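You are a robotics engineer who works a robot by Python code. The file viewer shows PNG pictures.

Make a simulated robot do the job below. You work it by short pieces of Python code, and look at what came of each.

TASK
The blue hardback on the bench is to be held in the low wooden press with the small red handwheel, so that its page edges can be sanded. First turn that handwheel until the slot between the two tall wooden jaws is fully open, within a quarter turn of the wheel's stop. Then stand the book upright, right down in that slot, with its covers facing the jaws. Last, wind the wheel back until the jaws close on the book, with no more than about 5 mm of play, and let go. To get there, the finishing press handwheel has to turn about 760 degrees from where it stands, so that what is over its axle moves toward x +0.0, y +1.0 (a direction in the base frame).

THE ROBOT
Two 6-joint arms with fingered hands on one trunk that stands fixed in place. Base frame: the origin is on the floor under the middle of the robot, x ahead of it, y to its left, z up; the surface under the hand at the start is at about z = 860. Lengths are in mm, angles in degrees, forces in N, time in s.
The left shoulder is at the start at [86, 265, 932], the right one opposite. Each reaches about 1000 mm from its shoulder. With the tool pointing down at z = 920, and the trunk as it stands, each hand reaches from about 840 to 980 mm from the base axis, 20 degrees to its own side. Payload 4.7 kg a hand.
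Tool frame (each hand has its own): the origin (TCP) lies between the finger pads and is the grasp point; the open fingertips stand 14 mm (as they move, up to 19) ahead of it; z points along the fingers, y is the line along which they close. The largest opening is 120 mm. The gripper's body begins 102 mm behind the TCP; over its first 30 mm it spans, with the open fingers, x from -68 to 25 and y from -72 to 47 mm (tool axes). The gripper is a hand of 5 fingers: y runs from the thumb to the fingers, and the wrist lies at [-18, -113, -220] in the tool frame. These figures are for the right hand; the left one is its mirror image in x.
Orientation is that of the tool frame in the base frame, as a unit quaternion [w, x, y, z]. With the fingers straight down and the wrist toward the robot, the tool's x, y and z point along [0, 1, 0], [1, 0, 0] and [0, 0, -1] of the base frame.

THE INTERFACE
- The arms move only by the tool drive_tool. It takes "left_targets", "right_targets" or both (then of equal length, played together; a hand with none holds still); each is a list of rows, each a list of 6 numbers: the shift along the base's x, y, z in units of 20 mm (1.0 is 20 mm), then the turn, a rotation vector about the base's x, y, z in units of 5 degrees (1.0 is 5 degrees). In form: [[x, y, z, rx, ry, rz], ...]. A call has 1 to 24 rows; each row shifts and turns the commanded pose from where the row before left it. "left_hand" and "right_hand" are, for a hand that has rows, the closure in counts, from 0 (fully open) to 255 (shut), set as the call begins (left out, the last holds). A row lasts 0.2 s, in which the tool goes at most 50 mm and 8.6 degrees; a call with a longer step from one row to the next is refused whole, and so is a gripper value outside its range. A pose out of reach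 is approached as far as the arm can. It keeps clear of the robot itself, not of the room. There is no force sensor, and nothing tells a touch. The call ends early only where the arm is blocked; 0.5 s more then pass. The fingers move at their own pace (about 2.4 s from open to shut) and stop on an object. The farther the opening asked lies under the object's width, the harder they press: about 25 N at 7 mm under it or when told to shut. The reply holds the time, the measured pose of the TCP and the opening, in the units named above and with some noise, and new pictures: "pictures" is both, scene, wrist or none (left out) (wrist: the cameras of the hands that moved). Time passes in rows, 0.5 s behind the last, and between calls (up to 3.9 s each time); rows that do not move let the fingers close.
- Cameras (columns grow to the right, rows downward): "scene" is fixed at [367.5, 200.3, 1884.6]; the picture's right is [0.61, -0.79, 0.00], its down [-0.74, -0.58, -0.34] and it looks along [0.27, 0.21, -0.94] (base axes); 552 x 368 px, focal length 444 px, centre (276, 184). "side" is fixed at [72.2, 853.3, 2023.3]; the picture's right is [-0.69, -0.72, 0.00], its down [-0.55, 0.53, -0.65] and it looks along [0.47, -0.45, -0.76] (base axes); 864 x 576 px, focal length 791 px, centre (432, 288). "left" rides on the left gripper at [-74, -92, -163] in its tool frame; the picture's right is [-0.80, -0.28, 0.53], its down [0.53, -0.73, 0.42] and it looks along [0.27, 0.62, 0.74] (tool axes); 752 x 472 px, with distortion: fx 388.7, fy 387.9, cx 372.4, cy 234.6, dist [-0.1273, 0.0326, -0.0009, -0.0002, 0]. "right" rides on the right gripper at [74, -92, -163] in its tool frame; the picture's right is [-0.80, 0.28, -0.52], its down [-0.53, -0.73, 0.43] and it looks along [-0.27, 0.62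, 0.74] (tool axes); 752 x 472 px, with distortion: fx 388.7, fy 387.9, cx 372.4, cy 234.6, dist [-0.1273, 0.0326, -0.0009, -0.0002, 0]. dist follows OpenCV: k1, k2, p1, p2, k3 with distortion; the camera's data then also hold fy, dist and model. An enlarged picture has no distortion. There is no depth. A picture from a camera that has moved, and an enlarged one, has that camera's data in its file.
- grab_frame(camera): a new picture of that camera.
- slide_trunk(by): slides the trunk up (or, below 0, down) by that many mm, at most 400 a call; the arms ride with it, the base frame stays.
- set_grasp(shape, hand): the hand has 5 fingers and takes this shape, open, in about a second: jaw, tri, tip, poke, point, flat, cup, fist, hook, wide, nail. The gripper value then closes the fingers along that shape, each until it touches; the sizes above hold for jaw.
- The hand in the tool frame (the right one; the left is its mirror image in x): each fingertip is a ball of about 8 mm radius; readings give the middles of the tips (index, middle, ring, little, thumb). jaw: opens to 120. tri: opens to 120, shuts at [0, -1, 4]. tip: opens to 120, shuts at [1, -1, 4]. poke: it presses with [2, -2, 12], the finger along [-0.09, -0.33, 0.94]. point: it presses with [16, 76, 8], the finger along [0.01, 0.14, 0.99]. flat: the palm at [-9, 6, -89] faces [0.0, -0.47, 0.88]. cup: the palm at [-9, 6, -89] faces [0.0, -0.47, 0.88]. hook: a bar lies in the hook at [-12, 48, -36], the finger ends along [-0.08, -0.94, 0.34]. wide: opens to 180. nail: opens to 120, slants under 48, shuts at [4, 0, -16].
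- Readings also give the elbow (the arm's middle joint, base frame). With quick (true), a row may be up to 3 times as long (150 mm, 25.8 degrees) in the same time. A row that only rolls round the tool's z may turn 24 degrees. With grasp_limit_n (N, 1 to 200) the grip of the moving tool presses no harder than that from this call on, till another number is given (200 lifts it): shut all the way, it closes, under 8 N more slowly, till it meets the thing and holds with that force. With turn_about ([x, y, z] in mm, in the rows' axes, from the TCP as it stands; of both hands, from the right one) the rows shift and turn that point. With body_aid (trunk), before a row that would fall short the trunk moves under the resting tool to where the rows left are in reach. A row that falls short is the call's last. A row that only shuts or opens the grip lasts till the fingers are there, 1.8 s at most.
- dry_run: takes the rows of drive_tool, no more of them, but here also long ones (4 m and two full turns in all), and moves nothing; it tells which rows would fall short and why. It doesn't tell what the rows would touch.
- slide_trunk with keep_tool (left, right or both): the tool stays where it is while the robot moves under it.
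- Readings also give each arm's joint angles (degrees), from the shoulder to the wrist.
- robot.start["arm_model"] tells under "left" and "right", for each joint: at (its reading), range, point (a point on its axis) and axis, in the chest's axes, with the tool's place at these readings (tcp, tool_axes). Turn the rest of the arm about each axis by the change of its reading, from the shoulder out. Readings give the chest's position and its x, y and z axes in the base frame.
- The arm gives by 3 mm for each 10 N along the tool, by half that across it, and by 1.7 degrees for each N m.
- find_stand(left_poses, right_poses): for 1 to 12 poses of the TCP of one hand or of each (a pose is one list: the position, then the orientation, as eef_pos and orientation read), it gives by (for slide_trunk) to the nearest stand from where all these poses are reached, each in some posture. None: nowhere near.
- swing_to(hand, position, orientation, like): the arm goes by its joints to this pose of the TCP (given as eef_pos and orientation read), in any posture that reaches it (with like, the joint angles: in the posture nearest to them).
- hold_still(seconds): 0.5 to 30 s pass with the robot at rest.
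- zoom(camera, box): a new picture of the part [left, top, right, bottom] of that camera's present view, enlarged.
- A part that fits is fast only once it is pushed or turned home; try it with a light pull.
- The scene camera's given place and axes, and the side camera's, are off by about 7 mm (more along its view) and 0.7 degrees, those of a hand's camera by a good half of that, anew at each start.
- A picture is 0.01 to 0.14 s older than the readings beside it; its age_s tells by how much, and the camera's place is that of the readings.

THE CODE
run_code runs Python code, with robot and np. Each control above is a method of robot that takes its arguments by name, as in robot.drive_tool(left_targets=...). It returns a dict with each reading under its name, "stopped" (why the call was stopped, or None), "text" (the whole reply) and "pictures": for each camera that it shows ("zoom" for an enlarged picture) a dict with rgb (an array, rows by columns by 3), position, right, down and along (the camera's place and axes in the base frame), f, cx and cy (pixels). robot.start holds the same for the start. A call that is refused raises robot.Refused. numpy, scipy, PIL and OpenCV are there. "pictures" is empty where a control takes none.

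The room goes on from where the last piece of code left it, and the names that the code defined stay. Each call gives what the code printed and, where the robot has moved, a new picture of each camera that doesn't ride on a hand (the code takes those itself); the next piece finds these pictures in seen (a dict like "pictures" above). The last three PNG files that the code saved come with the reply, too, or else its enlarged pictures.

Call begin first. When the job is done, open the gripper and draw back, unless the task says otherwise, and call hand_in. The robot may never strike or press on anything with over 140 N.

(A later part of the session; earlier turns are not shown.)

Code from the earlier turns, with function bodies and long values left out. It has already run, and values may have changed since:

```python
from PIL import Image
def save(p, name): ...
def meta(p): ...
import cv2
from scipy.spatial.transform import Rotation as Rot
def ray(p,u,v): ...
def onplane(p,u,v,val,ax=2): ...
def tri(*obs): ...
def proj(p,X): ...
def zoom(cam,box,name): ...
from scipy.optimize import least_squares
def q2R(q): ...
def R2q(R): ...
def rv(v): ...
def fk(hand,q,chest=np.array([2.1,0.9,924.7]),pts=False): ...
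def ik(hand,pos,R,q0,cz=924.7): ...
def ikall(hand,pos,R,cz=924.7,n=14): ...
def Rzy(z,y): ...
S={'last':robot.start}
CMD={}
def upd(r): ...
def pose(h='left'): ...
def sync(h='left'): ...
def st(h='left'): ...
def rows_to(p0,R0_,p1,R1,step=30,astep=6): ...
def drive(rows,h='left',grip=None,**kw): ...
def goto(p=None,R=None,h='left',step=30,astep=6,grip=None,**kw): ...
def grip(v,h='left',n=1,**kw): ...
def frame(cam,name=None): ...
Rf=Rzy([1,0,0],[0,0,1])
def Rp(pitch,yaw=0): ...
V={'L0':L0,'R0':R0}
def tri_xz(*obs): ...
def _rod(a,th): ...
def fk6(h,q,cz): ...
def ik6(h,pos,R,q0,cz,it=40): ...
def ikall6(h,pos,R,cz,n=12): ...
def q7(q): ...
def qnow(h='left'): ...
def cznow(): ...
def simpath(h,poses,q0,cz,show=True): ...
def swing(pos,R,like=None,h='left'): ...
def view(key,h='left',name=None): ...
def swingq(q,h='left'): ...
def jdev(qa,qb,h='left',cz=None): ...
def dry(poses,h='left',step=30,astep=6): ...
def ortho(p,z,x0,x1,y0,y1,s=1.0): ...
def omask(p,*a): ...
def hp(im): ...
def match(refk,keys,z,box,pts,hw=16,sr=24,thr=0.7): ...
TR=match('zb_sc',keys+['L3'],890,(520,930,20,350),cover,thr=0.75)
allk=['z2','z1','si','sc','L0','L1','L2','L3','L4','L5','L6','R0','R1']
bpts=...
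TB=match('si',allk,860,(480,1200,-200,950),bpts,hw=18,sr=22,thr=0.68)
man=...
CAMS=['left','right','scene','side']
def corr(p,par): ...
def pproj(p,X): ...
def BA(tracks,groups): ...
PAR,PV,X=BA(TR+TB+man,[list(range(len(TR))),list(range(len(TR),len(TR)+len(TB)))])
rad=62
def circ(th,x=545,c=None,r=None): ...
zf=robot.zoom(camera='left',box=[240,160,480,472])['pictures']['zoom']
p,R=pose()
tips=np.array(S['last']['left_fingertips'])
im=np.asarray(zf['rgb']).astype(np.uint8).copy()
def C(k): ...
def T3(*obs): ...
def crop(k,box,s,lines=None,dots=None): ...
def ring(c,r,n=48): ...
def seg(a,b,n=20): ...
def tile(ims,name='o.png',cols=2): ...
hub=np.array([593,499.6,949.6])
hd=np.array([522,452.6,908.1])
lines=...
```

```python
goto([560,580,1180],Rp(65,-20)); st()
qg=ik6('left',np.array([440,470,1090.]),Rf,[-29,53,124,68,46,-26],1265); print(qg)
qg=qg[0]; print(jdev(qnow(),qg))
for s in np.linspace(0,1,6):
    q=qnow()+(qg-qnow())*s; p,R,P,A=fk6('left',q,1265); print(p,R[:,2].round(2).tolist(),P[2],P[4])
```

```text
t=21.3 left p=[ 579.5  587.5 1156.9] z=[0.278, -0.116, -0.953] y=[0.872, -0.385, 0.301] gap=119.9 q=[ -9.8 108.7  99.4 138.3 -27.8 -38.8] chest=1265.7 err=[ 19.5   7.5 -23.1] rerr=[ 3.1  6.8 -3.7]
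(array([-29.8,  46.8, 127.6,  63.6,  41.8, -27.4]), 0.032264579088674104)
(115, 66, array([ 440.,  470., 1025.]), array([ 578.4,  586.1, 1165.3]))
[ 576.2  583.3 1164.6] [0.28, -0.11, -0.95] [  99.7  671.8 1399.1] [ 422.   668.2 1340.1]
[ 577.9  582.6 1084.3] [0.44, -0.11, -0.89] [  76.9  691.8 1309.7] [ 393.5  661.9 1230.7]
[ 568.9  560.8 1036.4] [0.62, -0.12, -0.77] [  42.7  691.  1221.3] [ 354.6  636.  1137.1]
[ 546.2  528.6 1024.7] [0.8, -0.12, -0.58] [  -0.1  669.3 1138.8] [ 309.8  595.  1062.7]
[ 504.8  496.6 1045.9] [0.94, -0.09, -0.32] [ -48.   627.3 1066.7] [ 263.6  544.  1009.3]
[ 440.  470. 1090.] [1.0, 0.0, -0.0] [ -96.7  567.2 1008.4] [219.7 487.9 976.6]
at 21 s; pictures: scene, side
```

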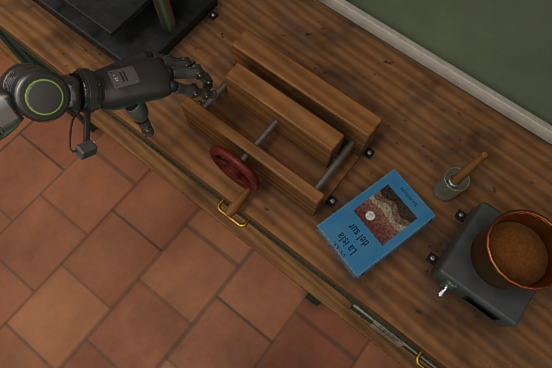

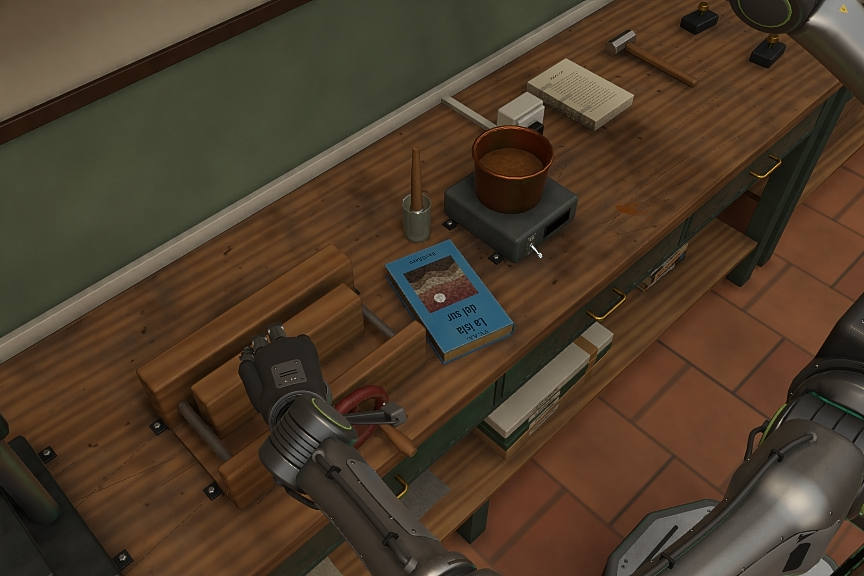

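```python
print(S['last']['text'][:600]); print([k for k in S['last'] if k not in robot.start])
sync()
def jshow(qa,qb,h='left',n=6):
    print(jdev(qa,qb,h))
    for s in np.linspace(0,1,n):
        p,R,P,A=fk6(h,qa+(qb-qa)*s,cznow()); print('  ',p,R[:,2].round(2).tolist(),'elbow',P[2],'wrist',P[4])
q1_=np.array([25,80,105,80,-60,10.]); jshow(qnow(),q1_)
q2_=ik6('left',np.array([560,470,1210.]),Rp(-5),[-4,49,127,100,30,-60],1265); print(q2_); jshow(q1_,q2_[0])
```

```text
clock: 21.3
left_eef_pos: [579.5, 587.5, 1156.9]
left_orientation: [0.126, 0.828, 0.54, 0.086]
left_finger_gap: 119.9
left_shape: jaw
left_fingertips: [[-7.6, 67.4, 3.8], [12.9, 67.9, 4.9], [32.8, 69.0, -0.3], [51.2, 67.6, -22.1], [0.0, -68.3, 3.2]]
left_joint angles: [-9.8, 108.7, 0.0, 99.4, 138.3, -27.8, -38.8]
left_elbow: [98.4, 671.0, 1398.5]
left hand out of reach, approached as far as the arm can: row 3 (row 3: the arm can't take that pose from this posture; short by 11.0 mm and 3.0 degrees)
right_eef_pos: [709.1, 20.6, 1552.9]
right_orientation: [0.0, 0.707, 0.707, -0.001]
right_finger_
['left hand out of reach, approached as far as the arm can', "left joints allow a turn about the tool's z of"]
(20, 0, array([ 574.3,  519.7, 1165.3]), array([ 641.4,  583.3, 1193.2]))
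   [ 576.2  583.3 1165.3] [0.28, -0.11, -0.95] elbow [  99.7  671.8 1399.8] wrist [ 422.   668.2 1340.8]
   [ 574.6  567.2 1165.7] [0.26, -0.14, -0.95] elbow [  99.5  682.4 1362.3] wrist [ 425.8  660.2 1341.6]
   [ 580.1  554.1 1165.7] [0.25, -0.15, -0.96] elbow [ 109.1  688.8 1324.2] wrist [ 433.7  648.  1343.2]
   [ 593.7  542.7 1168.4] [0.25, -0.13, -0.96] elbow [ 128.3  690.3 1287.5] wrist [ 445.2  631.3 1346.9]
   [ 614.7  531.7 1176.7] [0.27, -0.11, -0.96] elbow [ 156.2  686.4 1254.4] wrist [ 459.   610.  1353.8]
   [ 641.4  519.7 1193.2] [0.31, -0.09, -0.95] elbow [ 191.5  676.6 1226.7] wrist [ 473.8  584.3 1364.9]
(array([ -7.8,  54.1, 126.6,  91.5,  36.8, -48.9]), 7.244680305928975e-05)
(104, 22, array([ 560. ,  401.9, 1170.7]), array([ 658.4,  519.7, 1210.8]))
   [ 641.4  519.7 1193.2] [0.31, -0.09, -0.95] elbow [ 191.5  676.6 1226.7] wrist [ 473.8  584.3 1364.9]
   [ 657.4  459.3 1173. ] [0.51, -0.22, -0.83] elbow [ 180.5  671.6 1178.6] wrist [ 469.1  567.5 1293.7]
   [ 655.1  416.4 1173.1] [0.7, -0.33, -0.63] elbow [ 160.5  663.  1131.9] wrist [ 452.4  549.4 1227.8]
   [ 637.9  401.9 1187.4] [0.85, -0.36, -0.38] elbow [ 132.   650.6 1088.3] wrist [ 425.7  529.9 1169.1]
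   [ 606.9  420.9 1204.4] [0.96, -0.25, -0.11] elbow [  96.1  634.  1049.4] wrist [ 391.   509.4 1119. ]
   [ 560.   470.  1210.7] [1.0, 0.0, 0.09] elbow [  53.9  613.1 1016.5] wrist [ 350.4  487.9 1078.5]
at 21 s; pictures: none, as the robot has not moved
```

```python
def drive(rows,h='left',grip=None,**kw):
    r=None
    for i in range(0,len(rows),24):
        ch=rows[i:i+24]; a={h+'_targets':ch}
        if grip is not None: a[h+'_hand']=int(grip)
        r=upd(robot.drive_tool(**a,**kw))
        p,R=CMD[h]
        for w in ch: p=p+20*np.array(w[:3]); R=rv(5*np.array(w[3:]))@R
        CMD[h]=(p,R)
        bad=[k for k in r if 'out of reach' in k]
        if r.get('stopped') or bad:
            print('!!',r.get('stopped'),[r[k] for k in bad]); st(h); sync(h); raise RuntimeError('move cut short')
    return r
swingq(q1_)
swing([560,470,1210],Rp(-5),q2_[0])
if dry([([470,460,1130],Rf),([450,450,920],Rf)]):
    goto([470,460,1130],Rf); goto([450,450,920],Rf); st()
    for g in (150,200,255):
        r=grip(g); print(g,r['left_finger_gap'],r['left_fingertips'])
    r=grip(160); print(r['left_finger_gap'],r['left_fingertips'])
    view('L7',name='l7.png')
```

```text
t=24.6 left p=[ 640.5  520.6 1194.3] z=[0.306, -0.092, -0.948] y=[0.914, -0.249, 0.319] gap=119.9 q=[ 25.1  81.4 105.9  80.9 -59.8  10.7] chest=1264.5 err=[-0.9  0.9  1.1] rerr=[-0.   0.2 -0.4]
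Traceback (most recent call last):
  File "code26", line 16, in <module>
    swing([560,470,1210],Rp(-5),q2_[0])
    ~~~~~^^^^^^^^^^^^^^^^^^^^^^^^^^^^^^
  File "code10", line 5, in swing
    r=upd(robot.swing_to(**a)); CMD[h]=(np.array(pos,float),R); st(h); return r
          ~~~~~~~~~~~~~~^^^^^
Refused: it found no way there; nothing moved
at 25 s; pictures: scene, side
```

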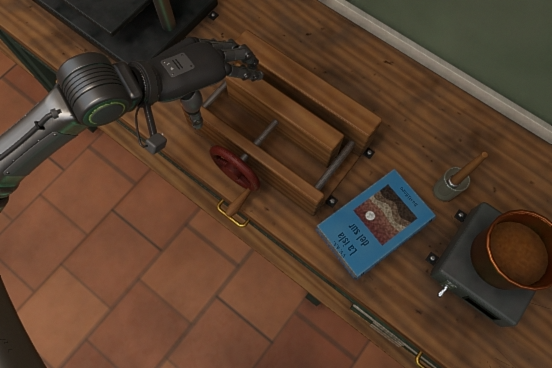

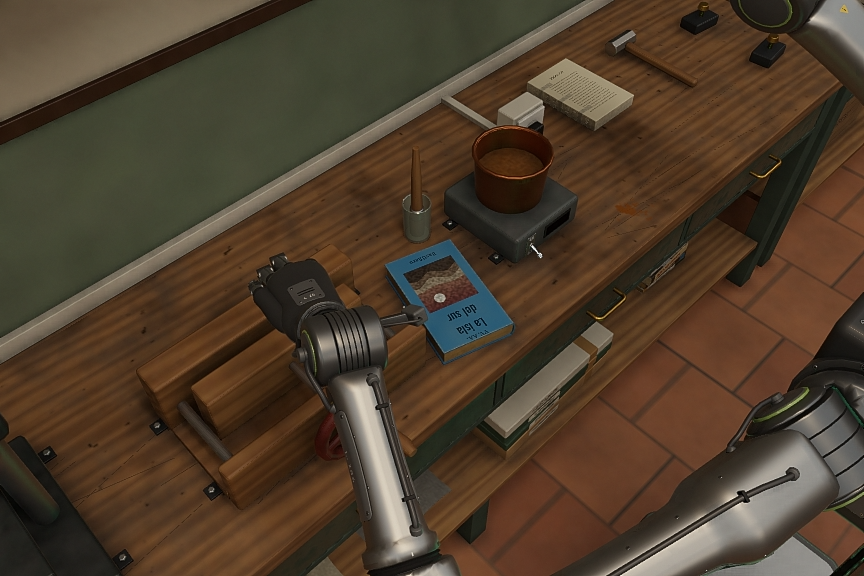

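```python
qs=qnow(); qe=np.array([-8,50,112,70,40,-35.]); jshow(qs,qe)
for s in (0.35,0.8,1.0):
    try: swingq(qs+(qe-qs)*s)
    except robot.Refused as e: print(s,'refused',e)
```

```text
(80, 0, array([ 579.6,  467.8, 1145.6]), array([ 683. ,  535.2, 1201.2]))
   [ 636.2  516.2 1201.2] [0.31, -0.09, -0.95] elbow [ 187.8  678.5 1235.1] wrist [ 468.6  580.9 1372.9]
   [ 670.2  485.3 1173.7] [0.53, -0.19, -0.83] elbow [ 180.   672.1 1179.5] wrist [ 473.3  579.4 1292.4]
   [ 683.   468.9 1159.5] [0.73, -0.25, -0.63] elbow [ 161.3  660.9 1125. ] wrist [ 464.7  574.5 1213.6]
   [ 673.6  472.3 1154.3] [0.89, -0.22, -0.39] elbow [ 132.4  644.2 1074.2] wrist [ 443.9  565.8 1138.8]
   [ 640.   496.1 1151.9] [0.99, -0.1, -0.12] elbow [  94.7  622.  1029. ] wrist [ 412.5  553.1 1069.9]
   [ 579.6  535.2 1145.6] [0.98, 0.13, 0.12] elbow [ 50.  594.1 991.2] wrist [ 372.1  536.6 1008.8]
t=26.5 left p=[ 680.5  472.1 1160.9] z=[0.682, -0.239, -0.691] y=[0.616, -0.32, 0.72] gap=119.9 q=[ 13.3  71.7 109.3  75.6 -24.6  -2.8] chest=1264.5 err=[-1.4  0.8 -1.1] rerr=[ 0.   0.2 -0.2]
0.8 refused it found no way there; nothing moved
1.0 refused it found no way there; nothing moved
at 26 s; pictures: scene, side
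```

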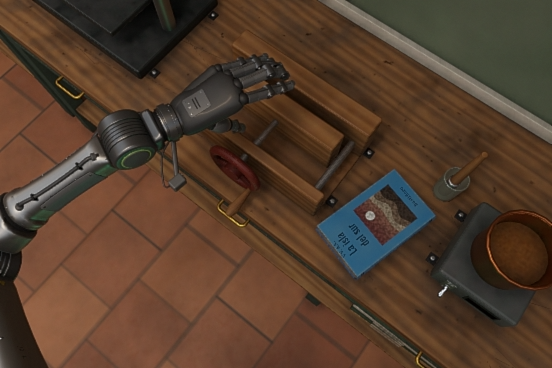

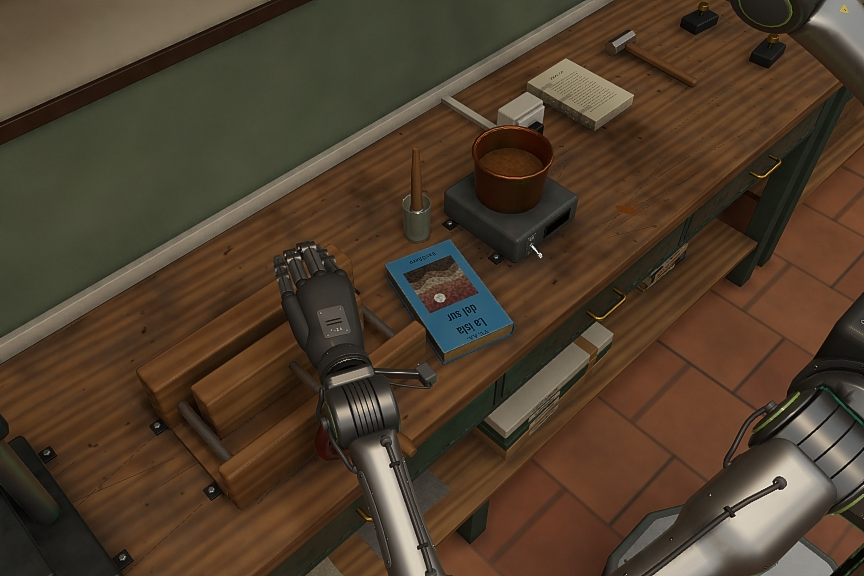

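```python
def jrows(qa,qb,n,h='left'):
    cz=cznow(); p,R,_,_=fk6(h,qa,cz); rows=[]
    for s in np.linspace(0,1,n+1)[1:]:
        p1,R1,_,_=fk6(h,qa+(qb-qa)*s,cz); rows+=rows_to(p,R,p1,R1,45,8); p,R=p1,R1
    return rows
sync()
rows=jrows(qnow(),qe,14); print(len(rows)); print(robot.dry_run(left_targets=rows)['text'])
```

```text
14
every row is in reach
left fingertips at the last pose, as now bent (base frame): [[582.0, 525.0, 1205.0], [580.0, 545.0, 1207.0], [572.0, 564.0, 1209.0], [548.0, 579.0, 1206.0], [594.0, 546.0, 1070.0]]
at 26 s; pictures: scene, side
```

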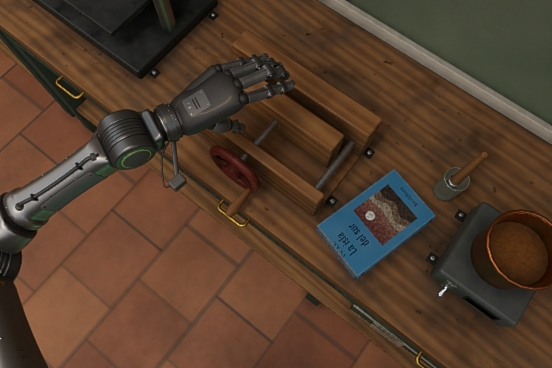

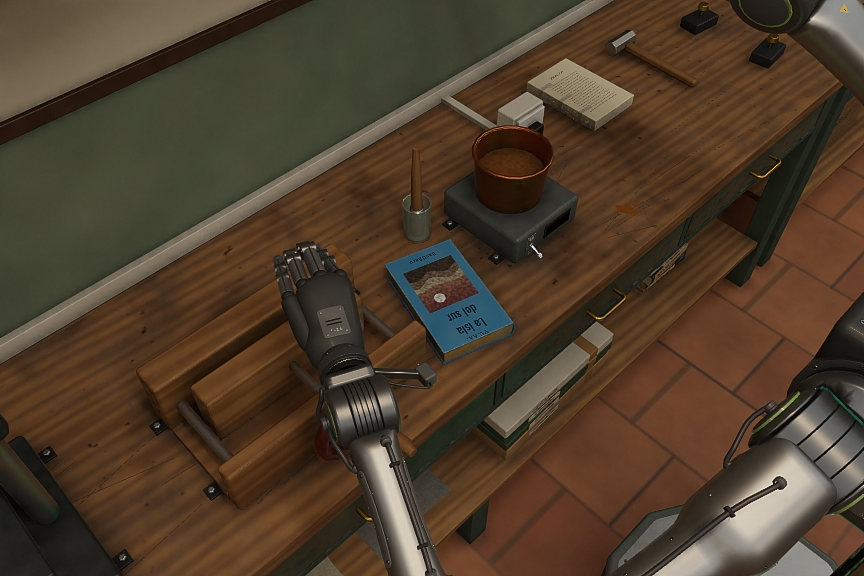

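```python
r=grip(160); print(r['left_finger_gap'],r['left_fingertips'])
drive(rows); st()
```

```text
45.5 [[-6.7, 30.8, 5.1], [13.4, 30.8, 5.1], [32.5, 32.4, 0.2], [50.3, 33.6, -14.0], [-0.3, -31.7, 3.2]]
!! None ["row 6 (row 6: the arm can't take that pose from this posture; short by 5.0 mm and 3.0 degrees)"]
t=30.4 left p=[ 676.2  472.1 1152.6] z=[0.884, -0.24, -0.401] y=[0.346, -0.24, 0.907] gap=45.6 q=[  5.4  63.7 110.1  85.2  -0.4 -26.2] chest=1264.5 err=[ 93.5 -67.1  15.6] rerr=[  5.2  30.2 -22.2]
Traceback (most recent call last):
  File "code29", line 3, in <module>
    drive(rows); st()
    ~~~~~^^^^^^
  File "code26", line 13, in drive
    print('!!',r.get('stopped'),[r[k] for k in bad]); st(h); sync(h); raise RuntimeError('move cut short')
                                                                      ^^^^^^^^^^^^^^^^^^^^^^^^^^^^^^^^^^^^
RuntimeError: move cut short
at 30 s; pictures: scene, side
```

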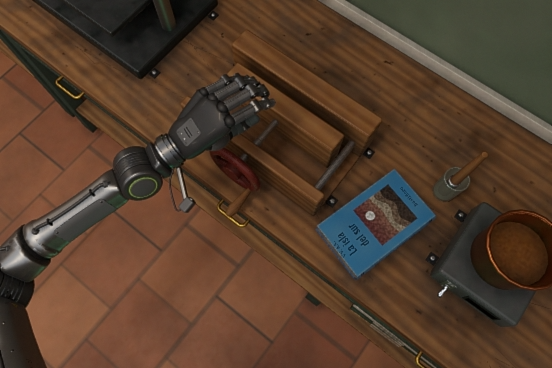

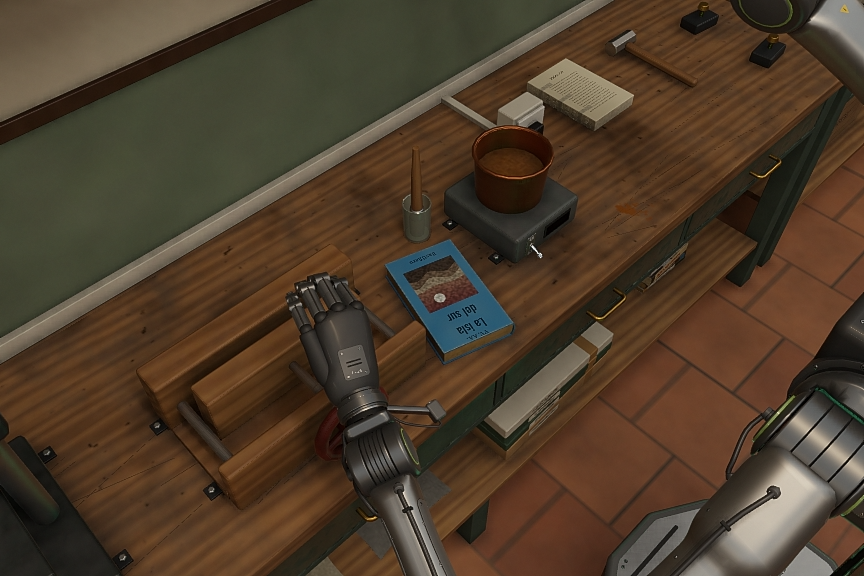

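```python
sync()
qm=qnow().copy(); qm[4]=25; 
rows=jrows(qnow(),qm,4); print(len(rows)); print(robot.dry_run(left_targets=rows)['text'])
drive(rows); st()
```

```text
4
every row is in reach
left fingertips at the last pose, as now bent (base frame): [[665.0, 503.0, 1284.0], [668.0, 523.0, 1285.0], [665.0, 544.0, 1287.0], [654.0, 562.0, 1290.0], [664.0, 514.0, 1221.0]]
t=31.9 left p=[ 659.8  514.7 1251.4] z=[0.988, -0.151, -0.006] y=[-0.002, -0.048, 0.999] gap=45.6 q=[  5.   64.1 110.4  85.3  25.1 -25.9] chest=1264.5 err=[-2.   1.  -1.2] rerr=[ 0.1  0.3 -0.2]
at 32 s; pictures: scene, side
```

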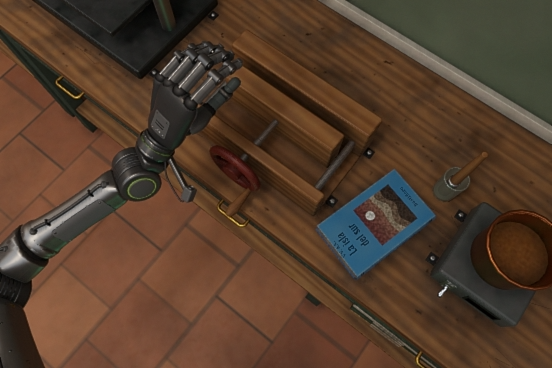

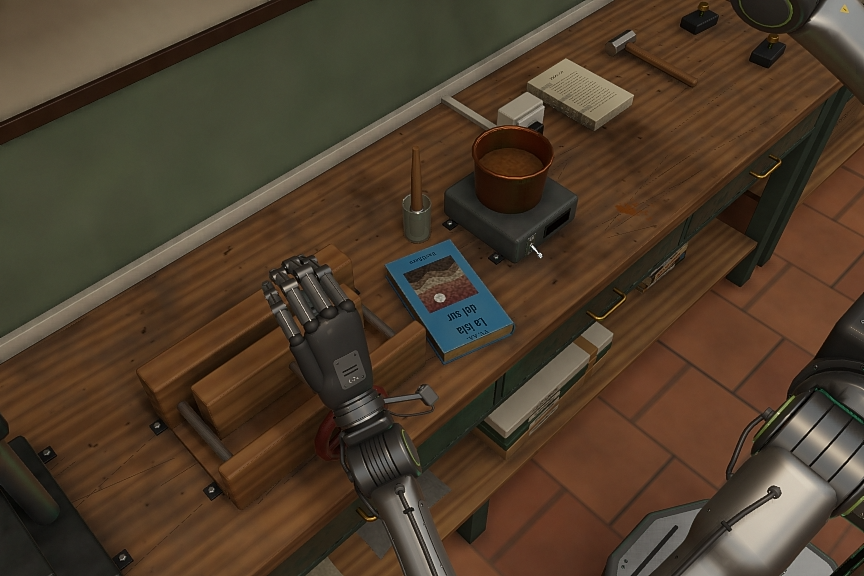

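```python
def interp(p0,R0_,p1,R1,n):
    w=Rot.from_matrix(R1@R0_.T).as_rotvec()
    return [(p0+(np.array(p1,float)-p0)*s,Rot.from_rotvec(w*s).as_matrix()@R0_) for s in np.linspace(0,1,n+1)[1:]]
way=[(np.array([490,470,1120.]),Rf),(np.array([450,450,920.]),Rf)]
simpath('left',interp(*CMD['left'],*way[0],4)+interp(*way[0],*way[1],4),qnow(),cznow())
if dry(way):
    for p,R in way: goto(p,R)
    st()
    for g in (200,255,160):
        r=grip(g); print(g,r['left_finger_gap'],r['left_fingertips'])
    view('L7',name='l7.png')
```

```text
[ 619.  503. 1219.] [ -2.  62. 115.  87.  30. -31.] e=0.0 dq=7
[ 576.  492. 1186.] [ -9.  59. 121.  86.  34. -36.] e=0.0 dq=7
[ 533.  481. 1153.] [-16.  55. 125.  82.  37. -38.] e=0.2 dq=7
[ 490.  470. 1120.] [-22.  49. 128.  75.  38. -36.] e=0.1 dq=7
[ 480.  465. 1070.] [-23.  41. 123.  58.  37. -24.] e=0.2 dq=16
[ 470.  460. 1020.] [-24.  35. 117.  43.  39. -13.] e=0.1 dq=15
[460. 455. 970.] [-25.  30. 110.  32.  43.  -4.] e=0.2 dq=12
[450. 450. 920.] [-24.  25. 102.  23.  49.   3.] e=0.1 dq=9
every row is in reach
t=36.1 left p=[450.4 448.6 921.9] z=[1.0, 0.004, 0.002] y=[-0.002, 0.002, 1.0] gap=45.6 q=[-24.6  25.2 103.1  23.4  48.9   2. ] chest=1264.0 err=[ 0.4 -1.4  1.9] rerr=[-0.1 -0.1  0.2]
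200 24.6 [[-6.6, 22.1, 4.5], [13.1, 22.3, 4.6], [32.4, 22.1, -0.1], [49.3, 24.1, -14.4], [-0.2, -21.4, 3.8]]
255 0.0 [[-5.0, 7.3, 5.6], [13.4, 4.6, 3.1], [33.3, 5.2, -0.2], [50.0, 6.6, -14.0], [1.4, -1.9, 1.8]]
160 45.1 [[-7.3, 31.0, 4.3], [13.3, 31.1, 3.4], [32.5, 30.2, 0.0], [50.4, 33.7, -14.6], [-0.2, -32.0, 3.9]]
at 42 s; pictures: scene, side, l7.png
```

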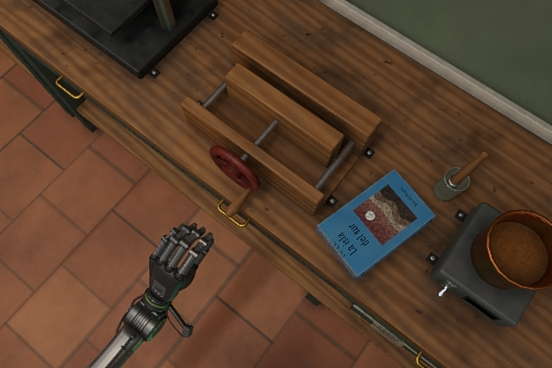

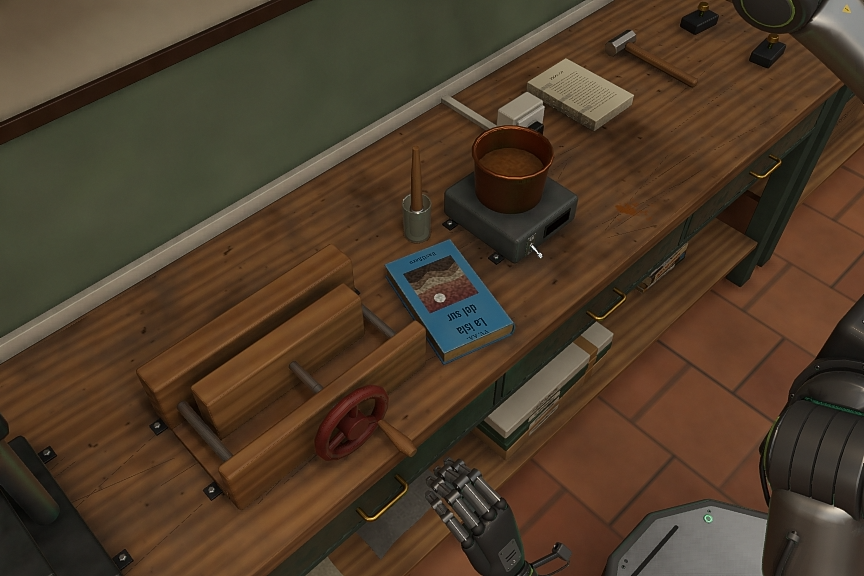

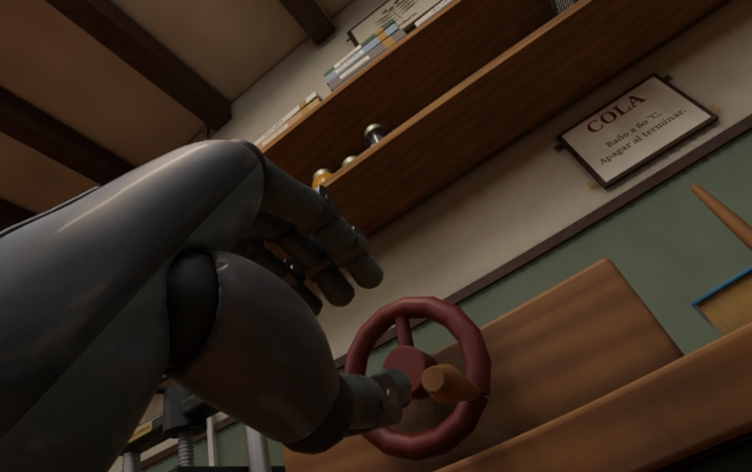

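```python
def zview(key,cam,box):
    p=robot.zoom(camera=cam,box=[int(b) for b in box])['pictures']['zoom']; p['cam']=cam
    if cam in('left','right'): p['tool']=pose(cam)
    V[key]=p; return p
zview('L7z','left',[320,280,560,470])
hub=np.array([594,499.8,949.3]); hd=np.array([521,452.6,908.1])
p,R=pose(); tips=[p+R@np.array(t) for t in S['last']['left_fingertips']]
lines=[ring(hub,20),ring(hub+[16,0,0],72),ring(hub+[16,0,0],52),ring(hd,7),ring(hd+[20,0,0],12),ring(hd+[80,0,0],5),seg([560,300,865.7],[560,700,865.7])]
tile([crop('L7z',[0,0,752,472],1.8,lines,tips)],cols=1)
```

```text
at 42 s; pictures: o.png
```

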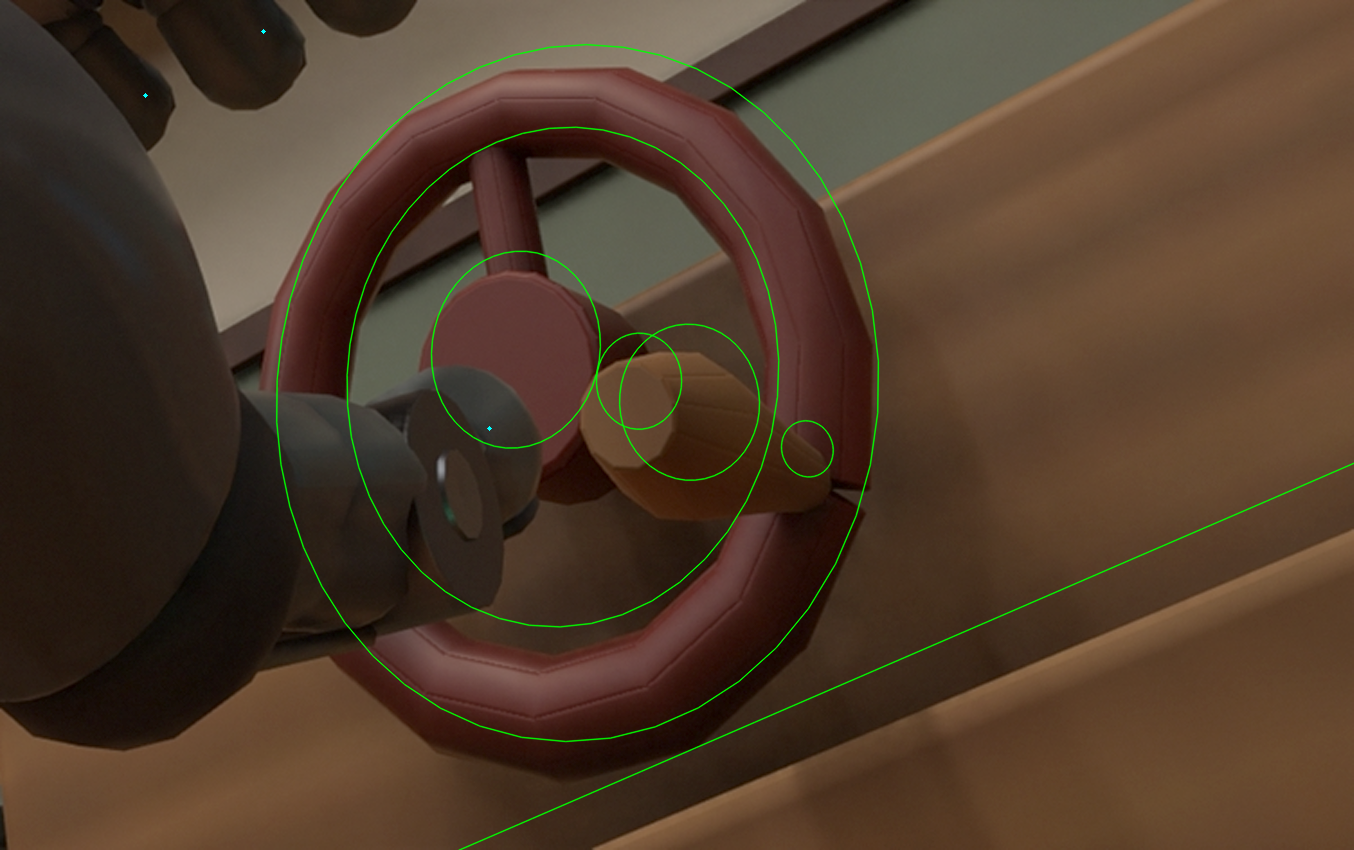

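```python
man[0]['L7z']=(512/1.8,370/1.8); man[1]['L7z']=(628/1.8,412/1.8)
man.append({'L7z':(812/1.8,482/1.8),'L5':(582,204),'zw_si':(520,302),'L6':(584,270)})
man[0]['L5']=(583.5,235)
PAR,PV,X=BA(TR+TB+man,[list(range(len(TR))),list(range(len(TR),len(TR)+len(TB)))])
print(np.round(PAR,2).tolist()); print(X[[0,12]],X[-4:]); print({k:np.round(v,2).tolist() for k,v in PV.items()})
hub=X[-4].copy(); hd=X[-3].copy(); BZ=X[12,2]
for k,u,v in [('L5',619,100),('L5',621,400),('L2',640,426)]: print(k,onplane(C(k),u,v,BZ))
print(onplane(C('L7z'),1000/1.8,678/1.8,BZ),onplane(C('L7z'),1000/1.8,678/1.8,560,0))
lines=[ring(hub,20),ring(hub+[16,0,0],72),ring(hub+[16,0,0],52),ring(hd,7),ring(hd+[20,0,0],12),ring(hd+[80,0,0],5),seg([560,300,BZ],[560,700,BZ])]
tile([crop('L7z',[100,0,600,472],1.4,lines,tips),crop('L5',[500,130,700,330],3.3,lines),crop('L6',[480,190,680,390],3.3,lines),crop('zw_si',[100,0,800,576],1,lines)])
```

```text
rms 2.349559339758479 0.18555139665692705
[[1.12, -3.22, 3.34, 0.15, 0.16, -0.13], [-1.47, 1.49, 2.39, -0.09, -0.02, 0.01], [-0.16, -0.42, 6.5, -0.1, 0.29, 0.0], [3.75, 3.78, -1.46, -0.27, 0.17, 0.19]]
[[ 725.6  195.4  894.8]
 [1091.3  508.4  860.5]] [[593.9 500.1 944.5]
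 [521.5 454.3 904.3]
 [760.6 500.1 945.2]
 [599.2 452.6 901.9]]
{'L0': [0.04, -0.02, -0.09, -0.11, -0.0, -0.19], 'L1': [0.03, 0.02, 0.09, 0.02, -0.04, 0.04], 'L2': [-0.03, -0.08, 0.06, 0.02, 0.02, -0.06], 'L3': [-0.11, 0.03, -0.29, 0.0, 0.06, -0.03], 'L4': [-0.13, -0.13, 0.09, 0.06, -0.07, 0.06], 'L5': [0.17, 0.13, 0.29, -0.07, -0.02, 0.07], 'L6': [-0.21, 0.3, -0.14, 0.02, 0.08, 0.07], 'L7z': [0.26, -0.34, 0.07, 0.06, 0.0, -0.03], 'R0': [-0.0, 0.03, 0.09, 0.03, -0.0, -0.02], 'R1': [-0.04, 0.01, -0.03, -0.04, -0.0, 0.03]}
L5 [558.5 296.3 860.5]
L5 [559.3 632.1 860.5]
L2 [561.5 473.6 860.5]
[579.3 432.9 860.5] [560.  429.  858.7]
at 42 s; pictures: o.png
```

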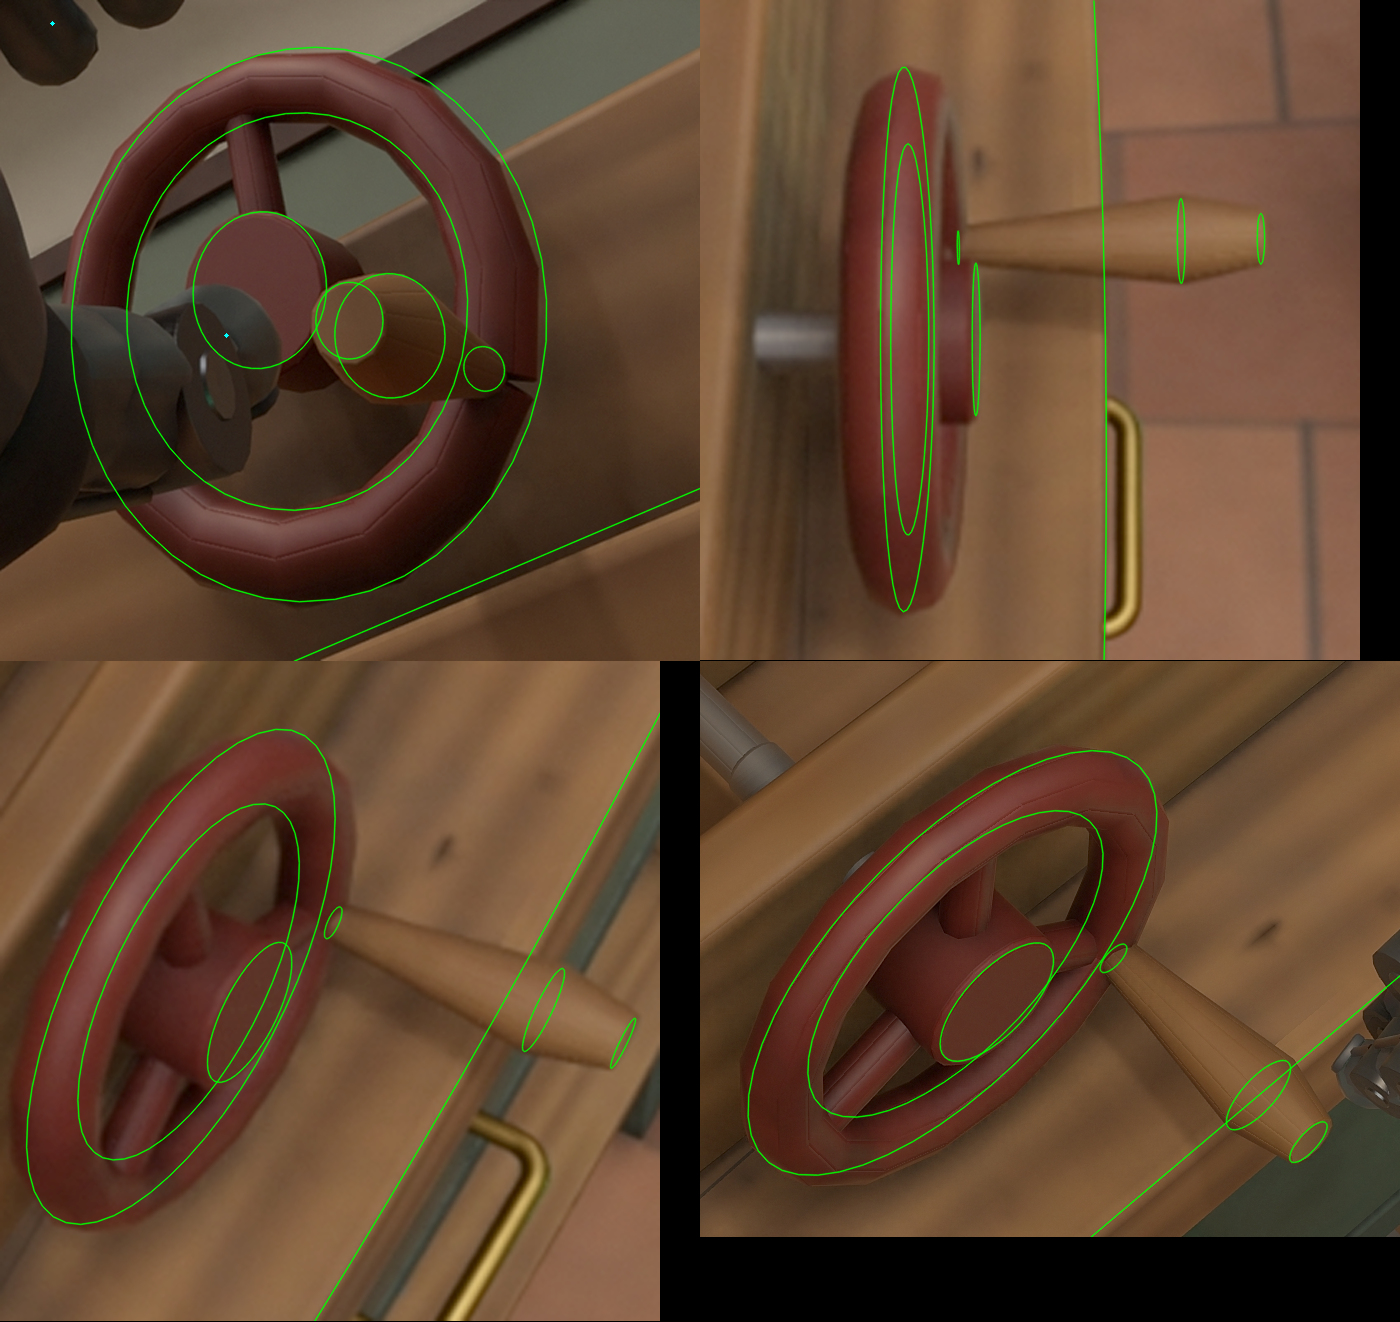

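```python
hub=np.array([594,500.2,944.7]); rad=62.0; TH0=-131.5
OFF=np.array([0,-2.5,-1.0]); XG=538.5
def crank(th,x=None): return circ(th,XG if x is None else x)+OFF
goto(crank(TH0,495),Rf,step=15); st()
goto(crank(TH0),Rf,step=8); st()
zview('G0','left',[270,230,520,430])
p,R=pose(); tips=[p+R@np.array(t) for t in S['last']['left_fingertips']]
tile([crop('G0',[0,0,752,472],1.3,None,tips)],cols=1)
z=zoom('side',[340,390,460,480],'b.png')
```

```text
t=43.0 left p=[493.5 448.3 903.3] z=[1.0, 0.002, -0.0] y=[-0.0, 0.002, 1.0] gap=45.2 q=[-18.5  23.9  96.7  21.3  48.8   3.4] chest=1264.0 err=[-1.5 -3.   0.7] rerr=[-0.1  0.   0.1]
t=44.7 left p=[537.2 449.4 903.1] z=[1.0, 0.001, -0.001] y=[0.001, 0.001, 1.0] gap=45.2 q=[-13.2  23.6  92.9  21.   47.2   3.5] chest=1264.0 err=[-1.3 -1.9  0.5] rerr=[-0.1  0.1  0.1]
at 45 s; pictures: scene, side, o.png, b.png
```

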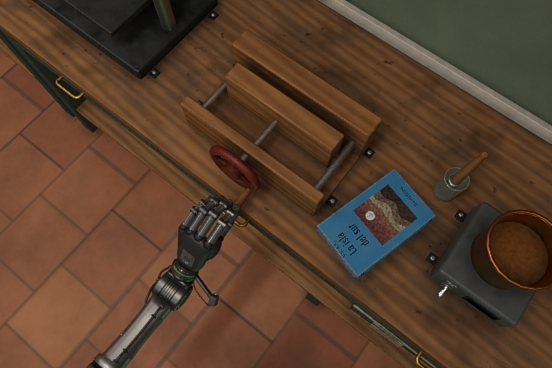

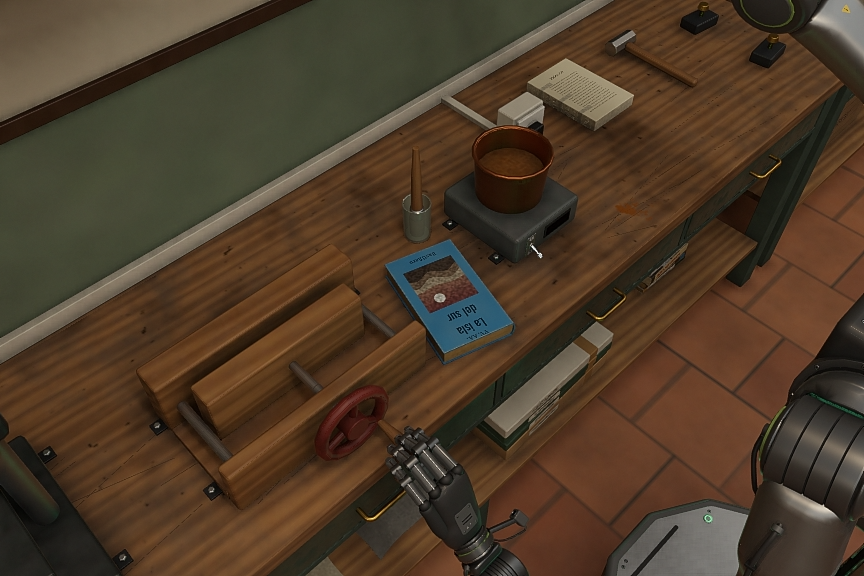

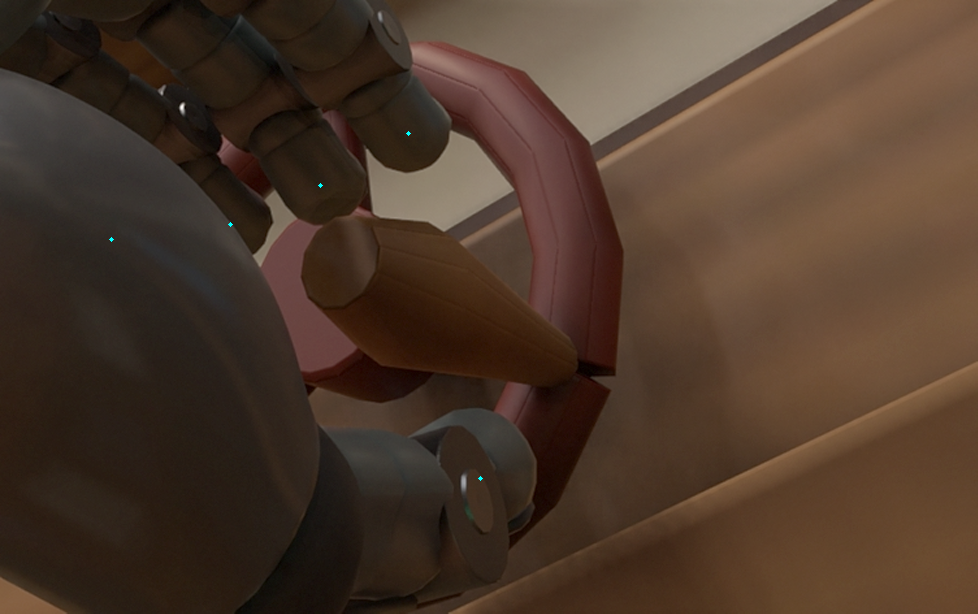

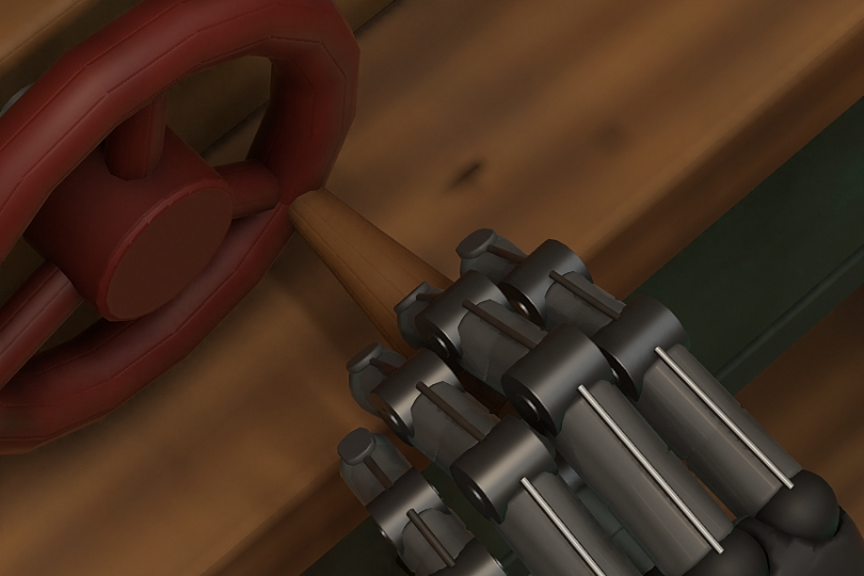

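```python
CMD['left']=(CMD['left'][0]+np.array([-1.2,-1.9,0.6]),CMD['left'][1])
goto(crank(TH0),Rf); st()
r=grip(255,n=2,grasp_limit_n=15); st(); print(r['left_fingertips'])
TH=TH0; LOG=[]
def turn(dth,per=9.0,show=True):
    global TH
    n=max(1,int(np.ceil(abs(dth)/per-1e-6))); p=CMD['left'][0]; rows=[]
    for t in np.linspace(TH,TH+dth,n+1)[1:]:
        q=crank(t); rows.append(list(map(float,np.r_[(q-p)/20,0,0,0]))); p=q
    r=drive(rows); TH+=dth
    e=pose()[0]-CMD['left'][0]; a=np.radians(TH); er=np.array([0,np.sin(a),np.cos(a)]); et=np.array([0,np.cos(a),-np.sin(a)])
    tp=np.array(r['left_fingertips']); LOG.append((TH,e,tp))
    if show: print(f"turned {TH-TH0:6.1f} ex={e[0]:5.1f} rad={e@er:5.1f} tan={e@et:5.1f} gap={r['left_finger_gap']} tips",tp[0],tp[1],tp[4])
    return e@et,e@er
zview('G1','left',[270,230,520,430])
turn(20); turn(25)
zview('G2','left',[270,230,520,430])
tile([crop('G1',[0,0,752,472],1),crop('G2',[0,0,752,472],1)])
```

```text
t=45.3 left p=[538.2 450.5 902.5] z=[1.0, 0.002, -0.0] y=[-0.0, 0.002, 1.0] gap=45.2 q=[-13.1  23.8  92.6  21.1  47.4   3.6] chest=1264.0 err=[-0.3 -0.8 -0.1] rerr=[-0.1  0.   0.1]
t=47.4 left p=[538.4 450.5 902.4] z=[1.0, 0.002, -0.002] y=[0.002, 0.004, 1.0] gap=19.1 q=[-13.1  23.8  92.6  21.1  47.3   3.6] chest=1264.0 err=[-0.1 -0.8 -0.2] rerr=[-0.2  0.1  0.1]
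[[-8.2, 19.0, 5.3], [12.7, 17.8, 4.5], [33.4, 14.7, 0.1], [49.9, 16.4, -14.6], [0.2, -16.9, 3.5]]
turned   20.0 ex= -1.2 rad=  0.3 tan= -1.6 gap=19.5 tips [-7.1 18.2  4.4] [13.1 16.6  3.7] [ -3.1 -17.5   3.7]
turned   45.0 ex=  0.3 rad=  2.1 tan=  0.7 gap=17.5 tips [-8.  15.   4.5] [13.1 18.1  4.9] [ -4.7 -15.4   2.4]
at 50 s; pictures: scene, side, o.png
```

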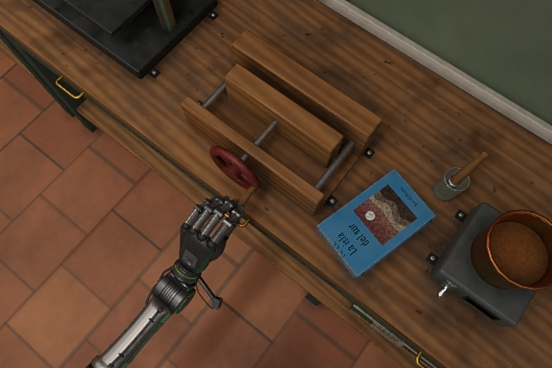

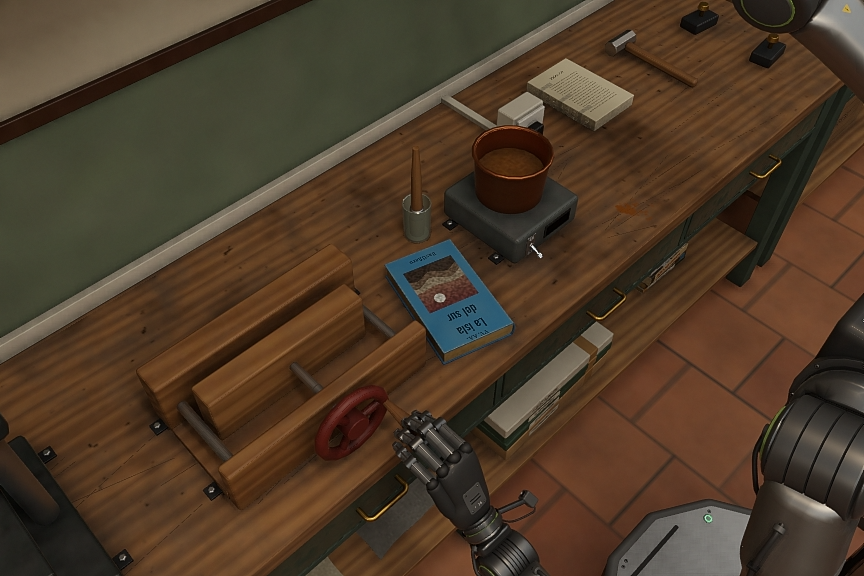

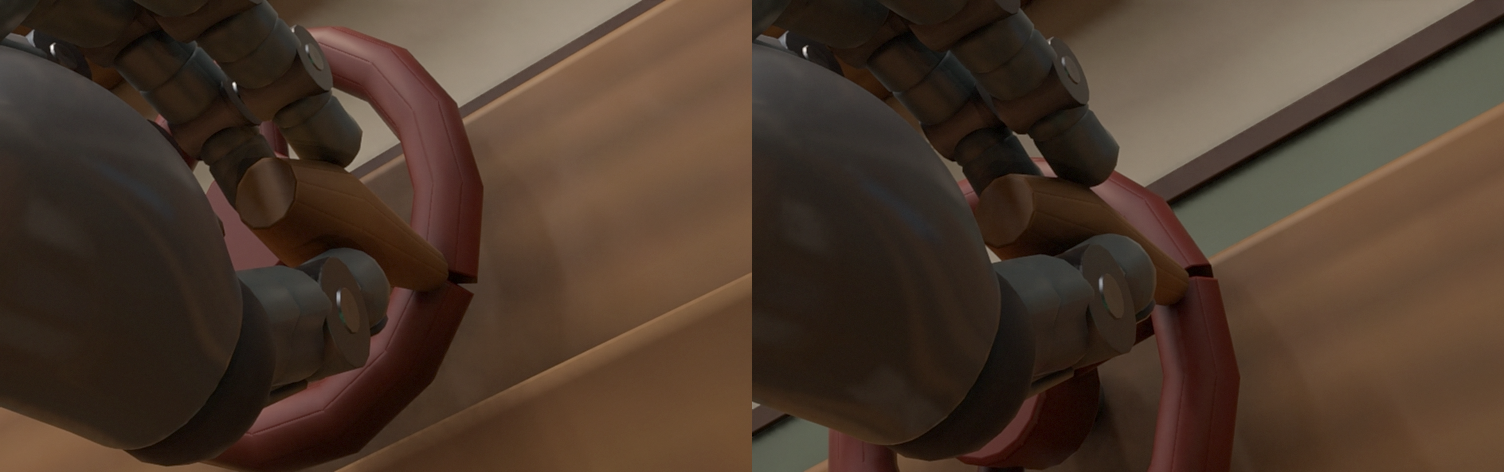

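```python
turn(15); turn(15)
zview('G3','left',[270,230,520,430])
tile([crop('G2',[150,80,550,400],1.8),crop('G3',[150,80,550,400],1.8)])
```

```text
turned   60.0 ex=  0.0 rad=  5.0 tan=  0.7 gap=17.3 tips [-7.3 13.6  3.9] [13.8 18.7  5. ] [ -6.  -12.1   2.6]
turned   75.0 ex=  0.4 rad=  4.6 tan=  0.9 gap=17.8 tips [-6.5 13.1  3.4] [11.4 19.5  4.9] [-6.8 -9.6  0.3]
at 52 s; pictures: scene, side, o.png
```

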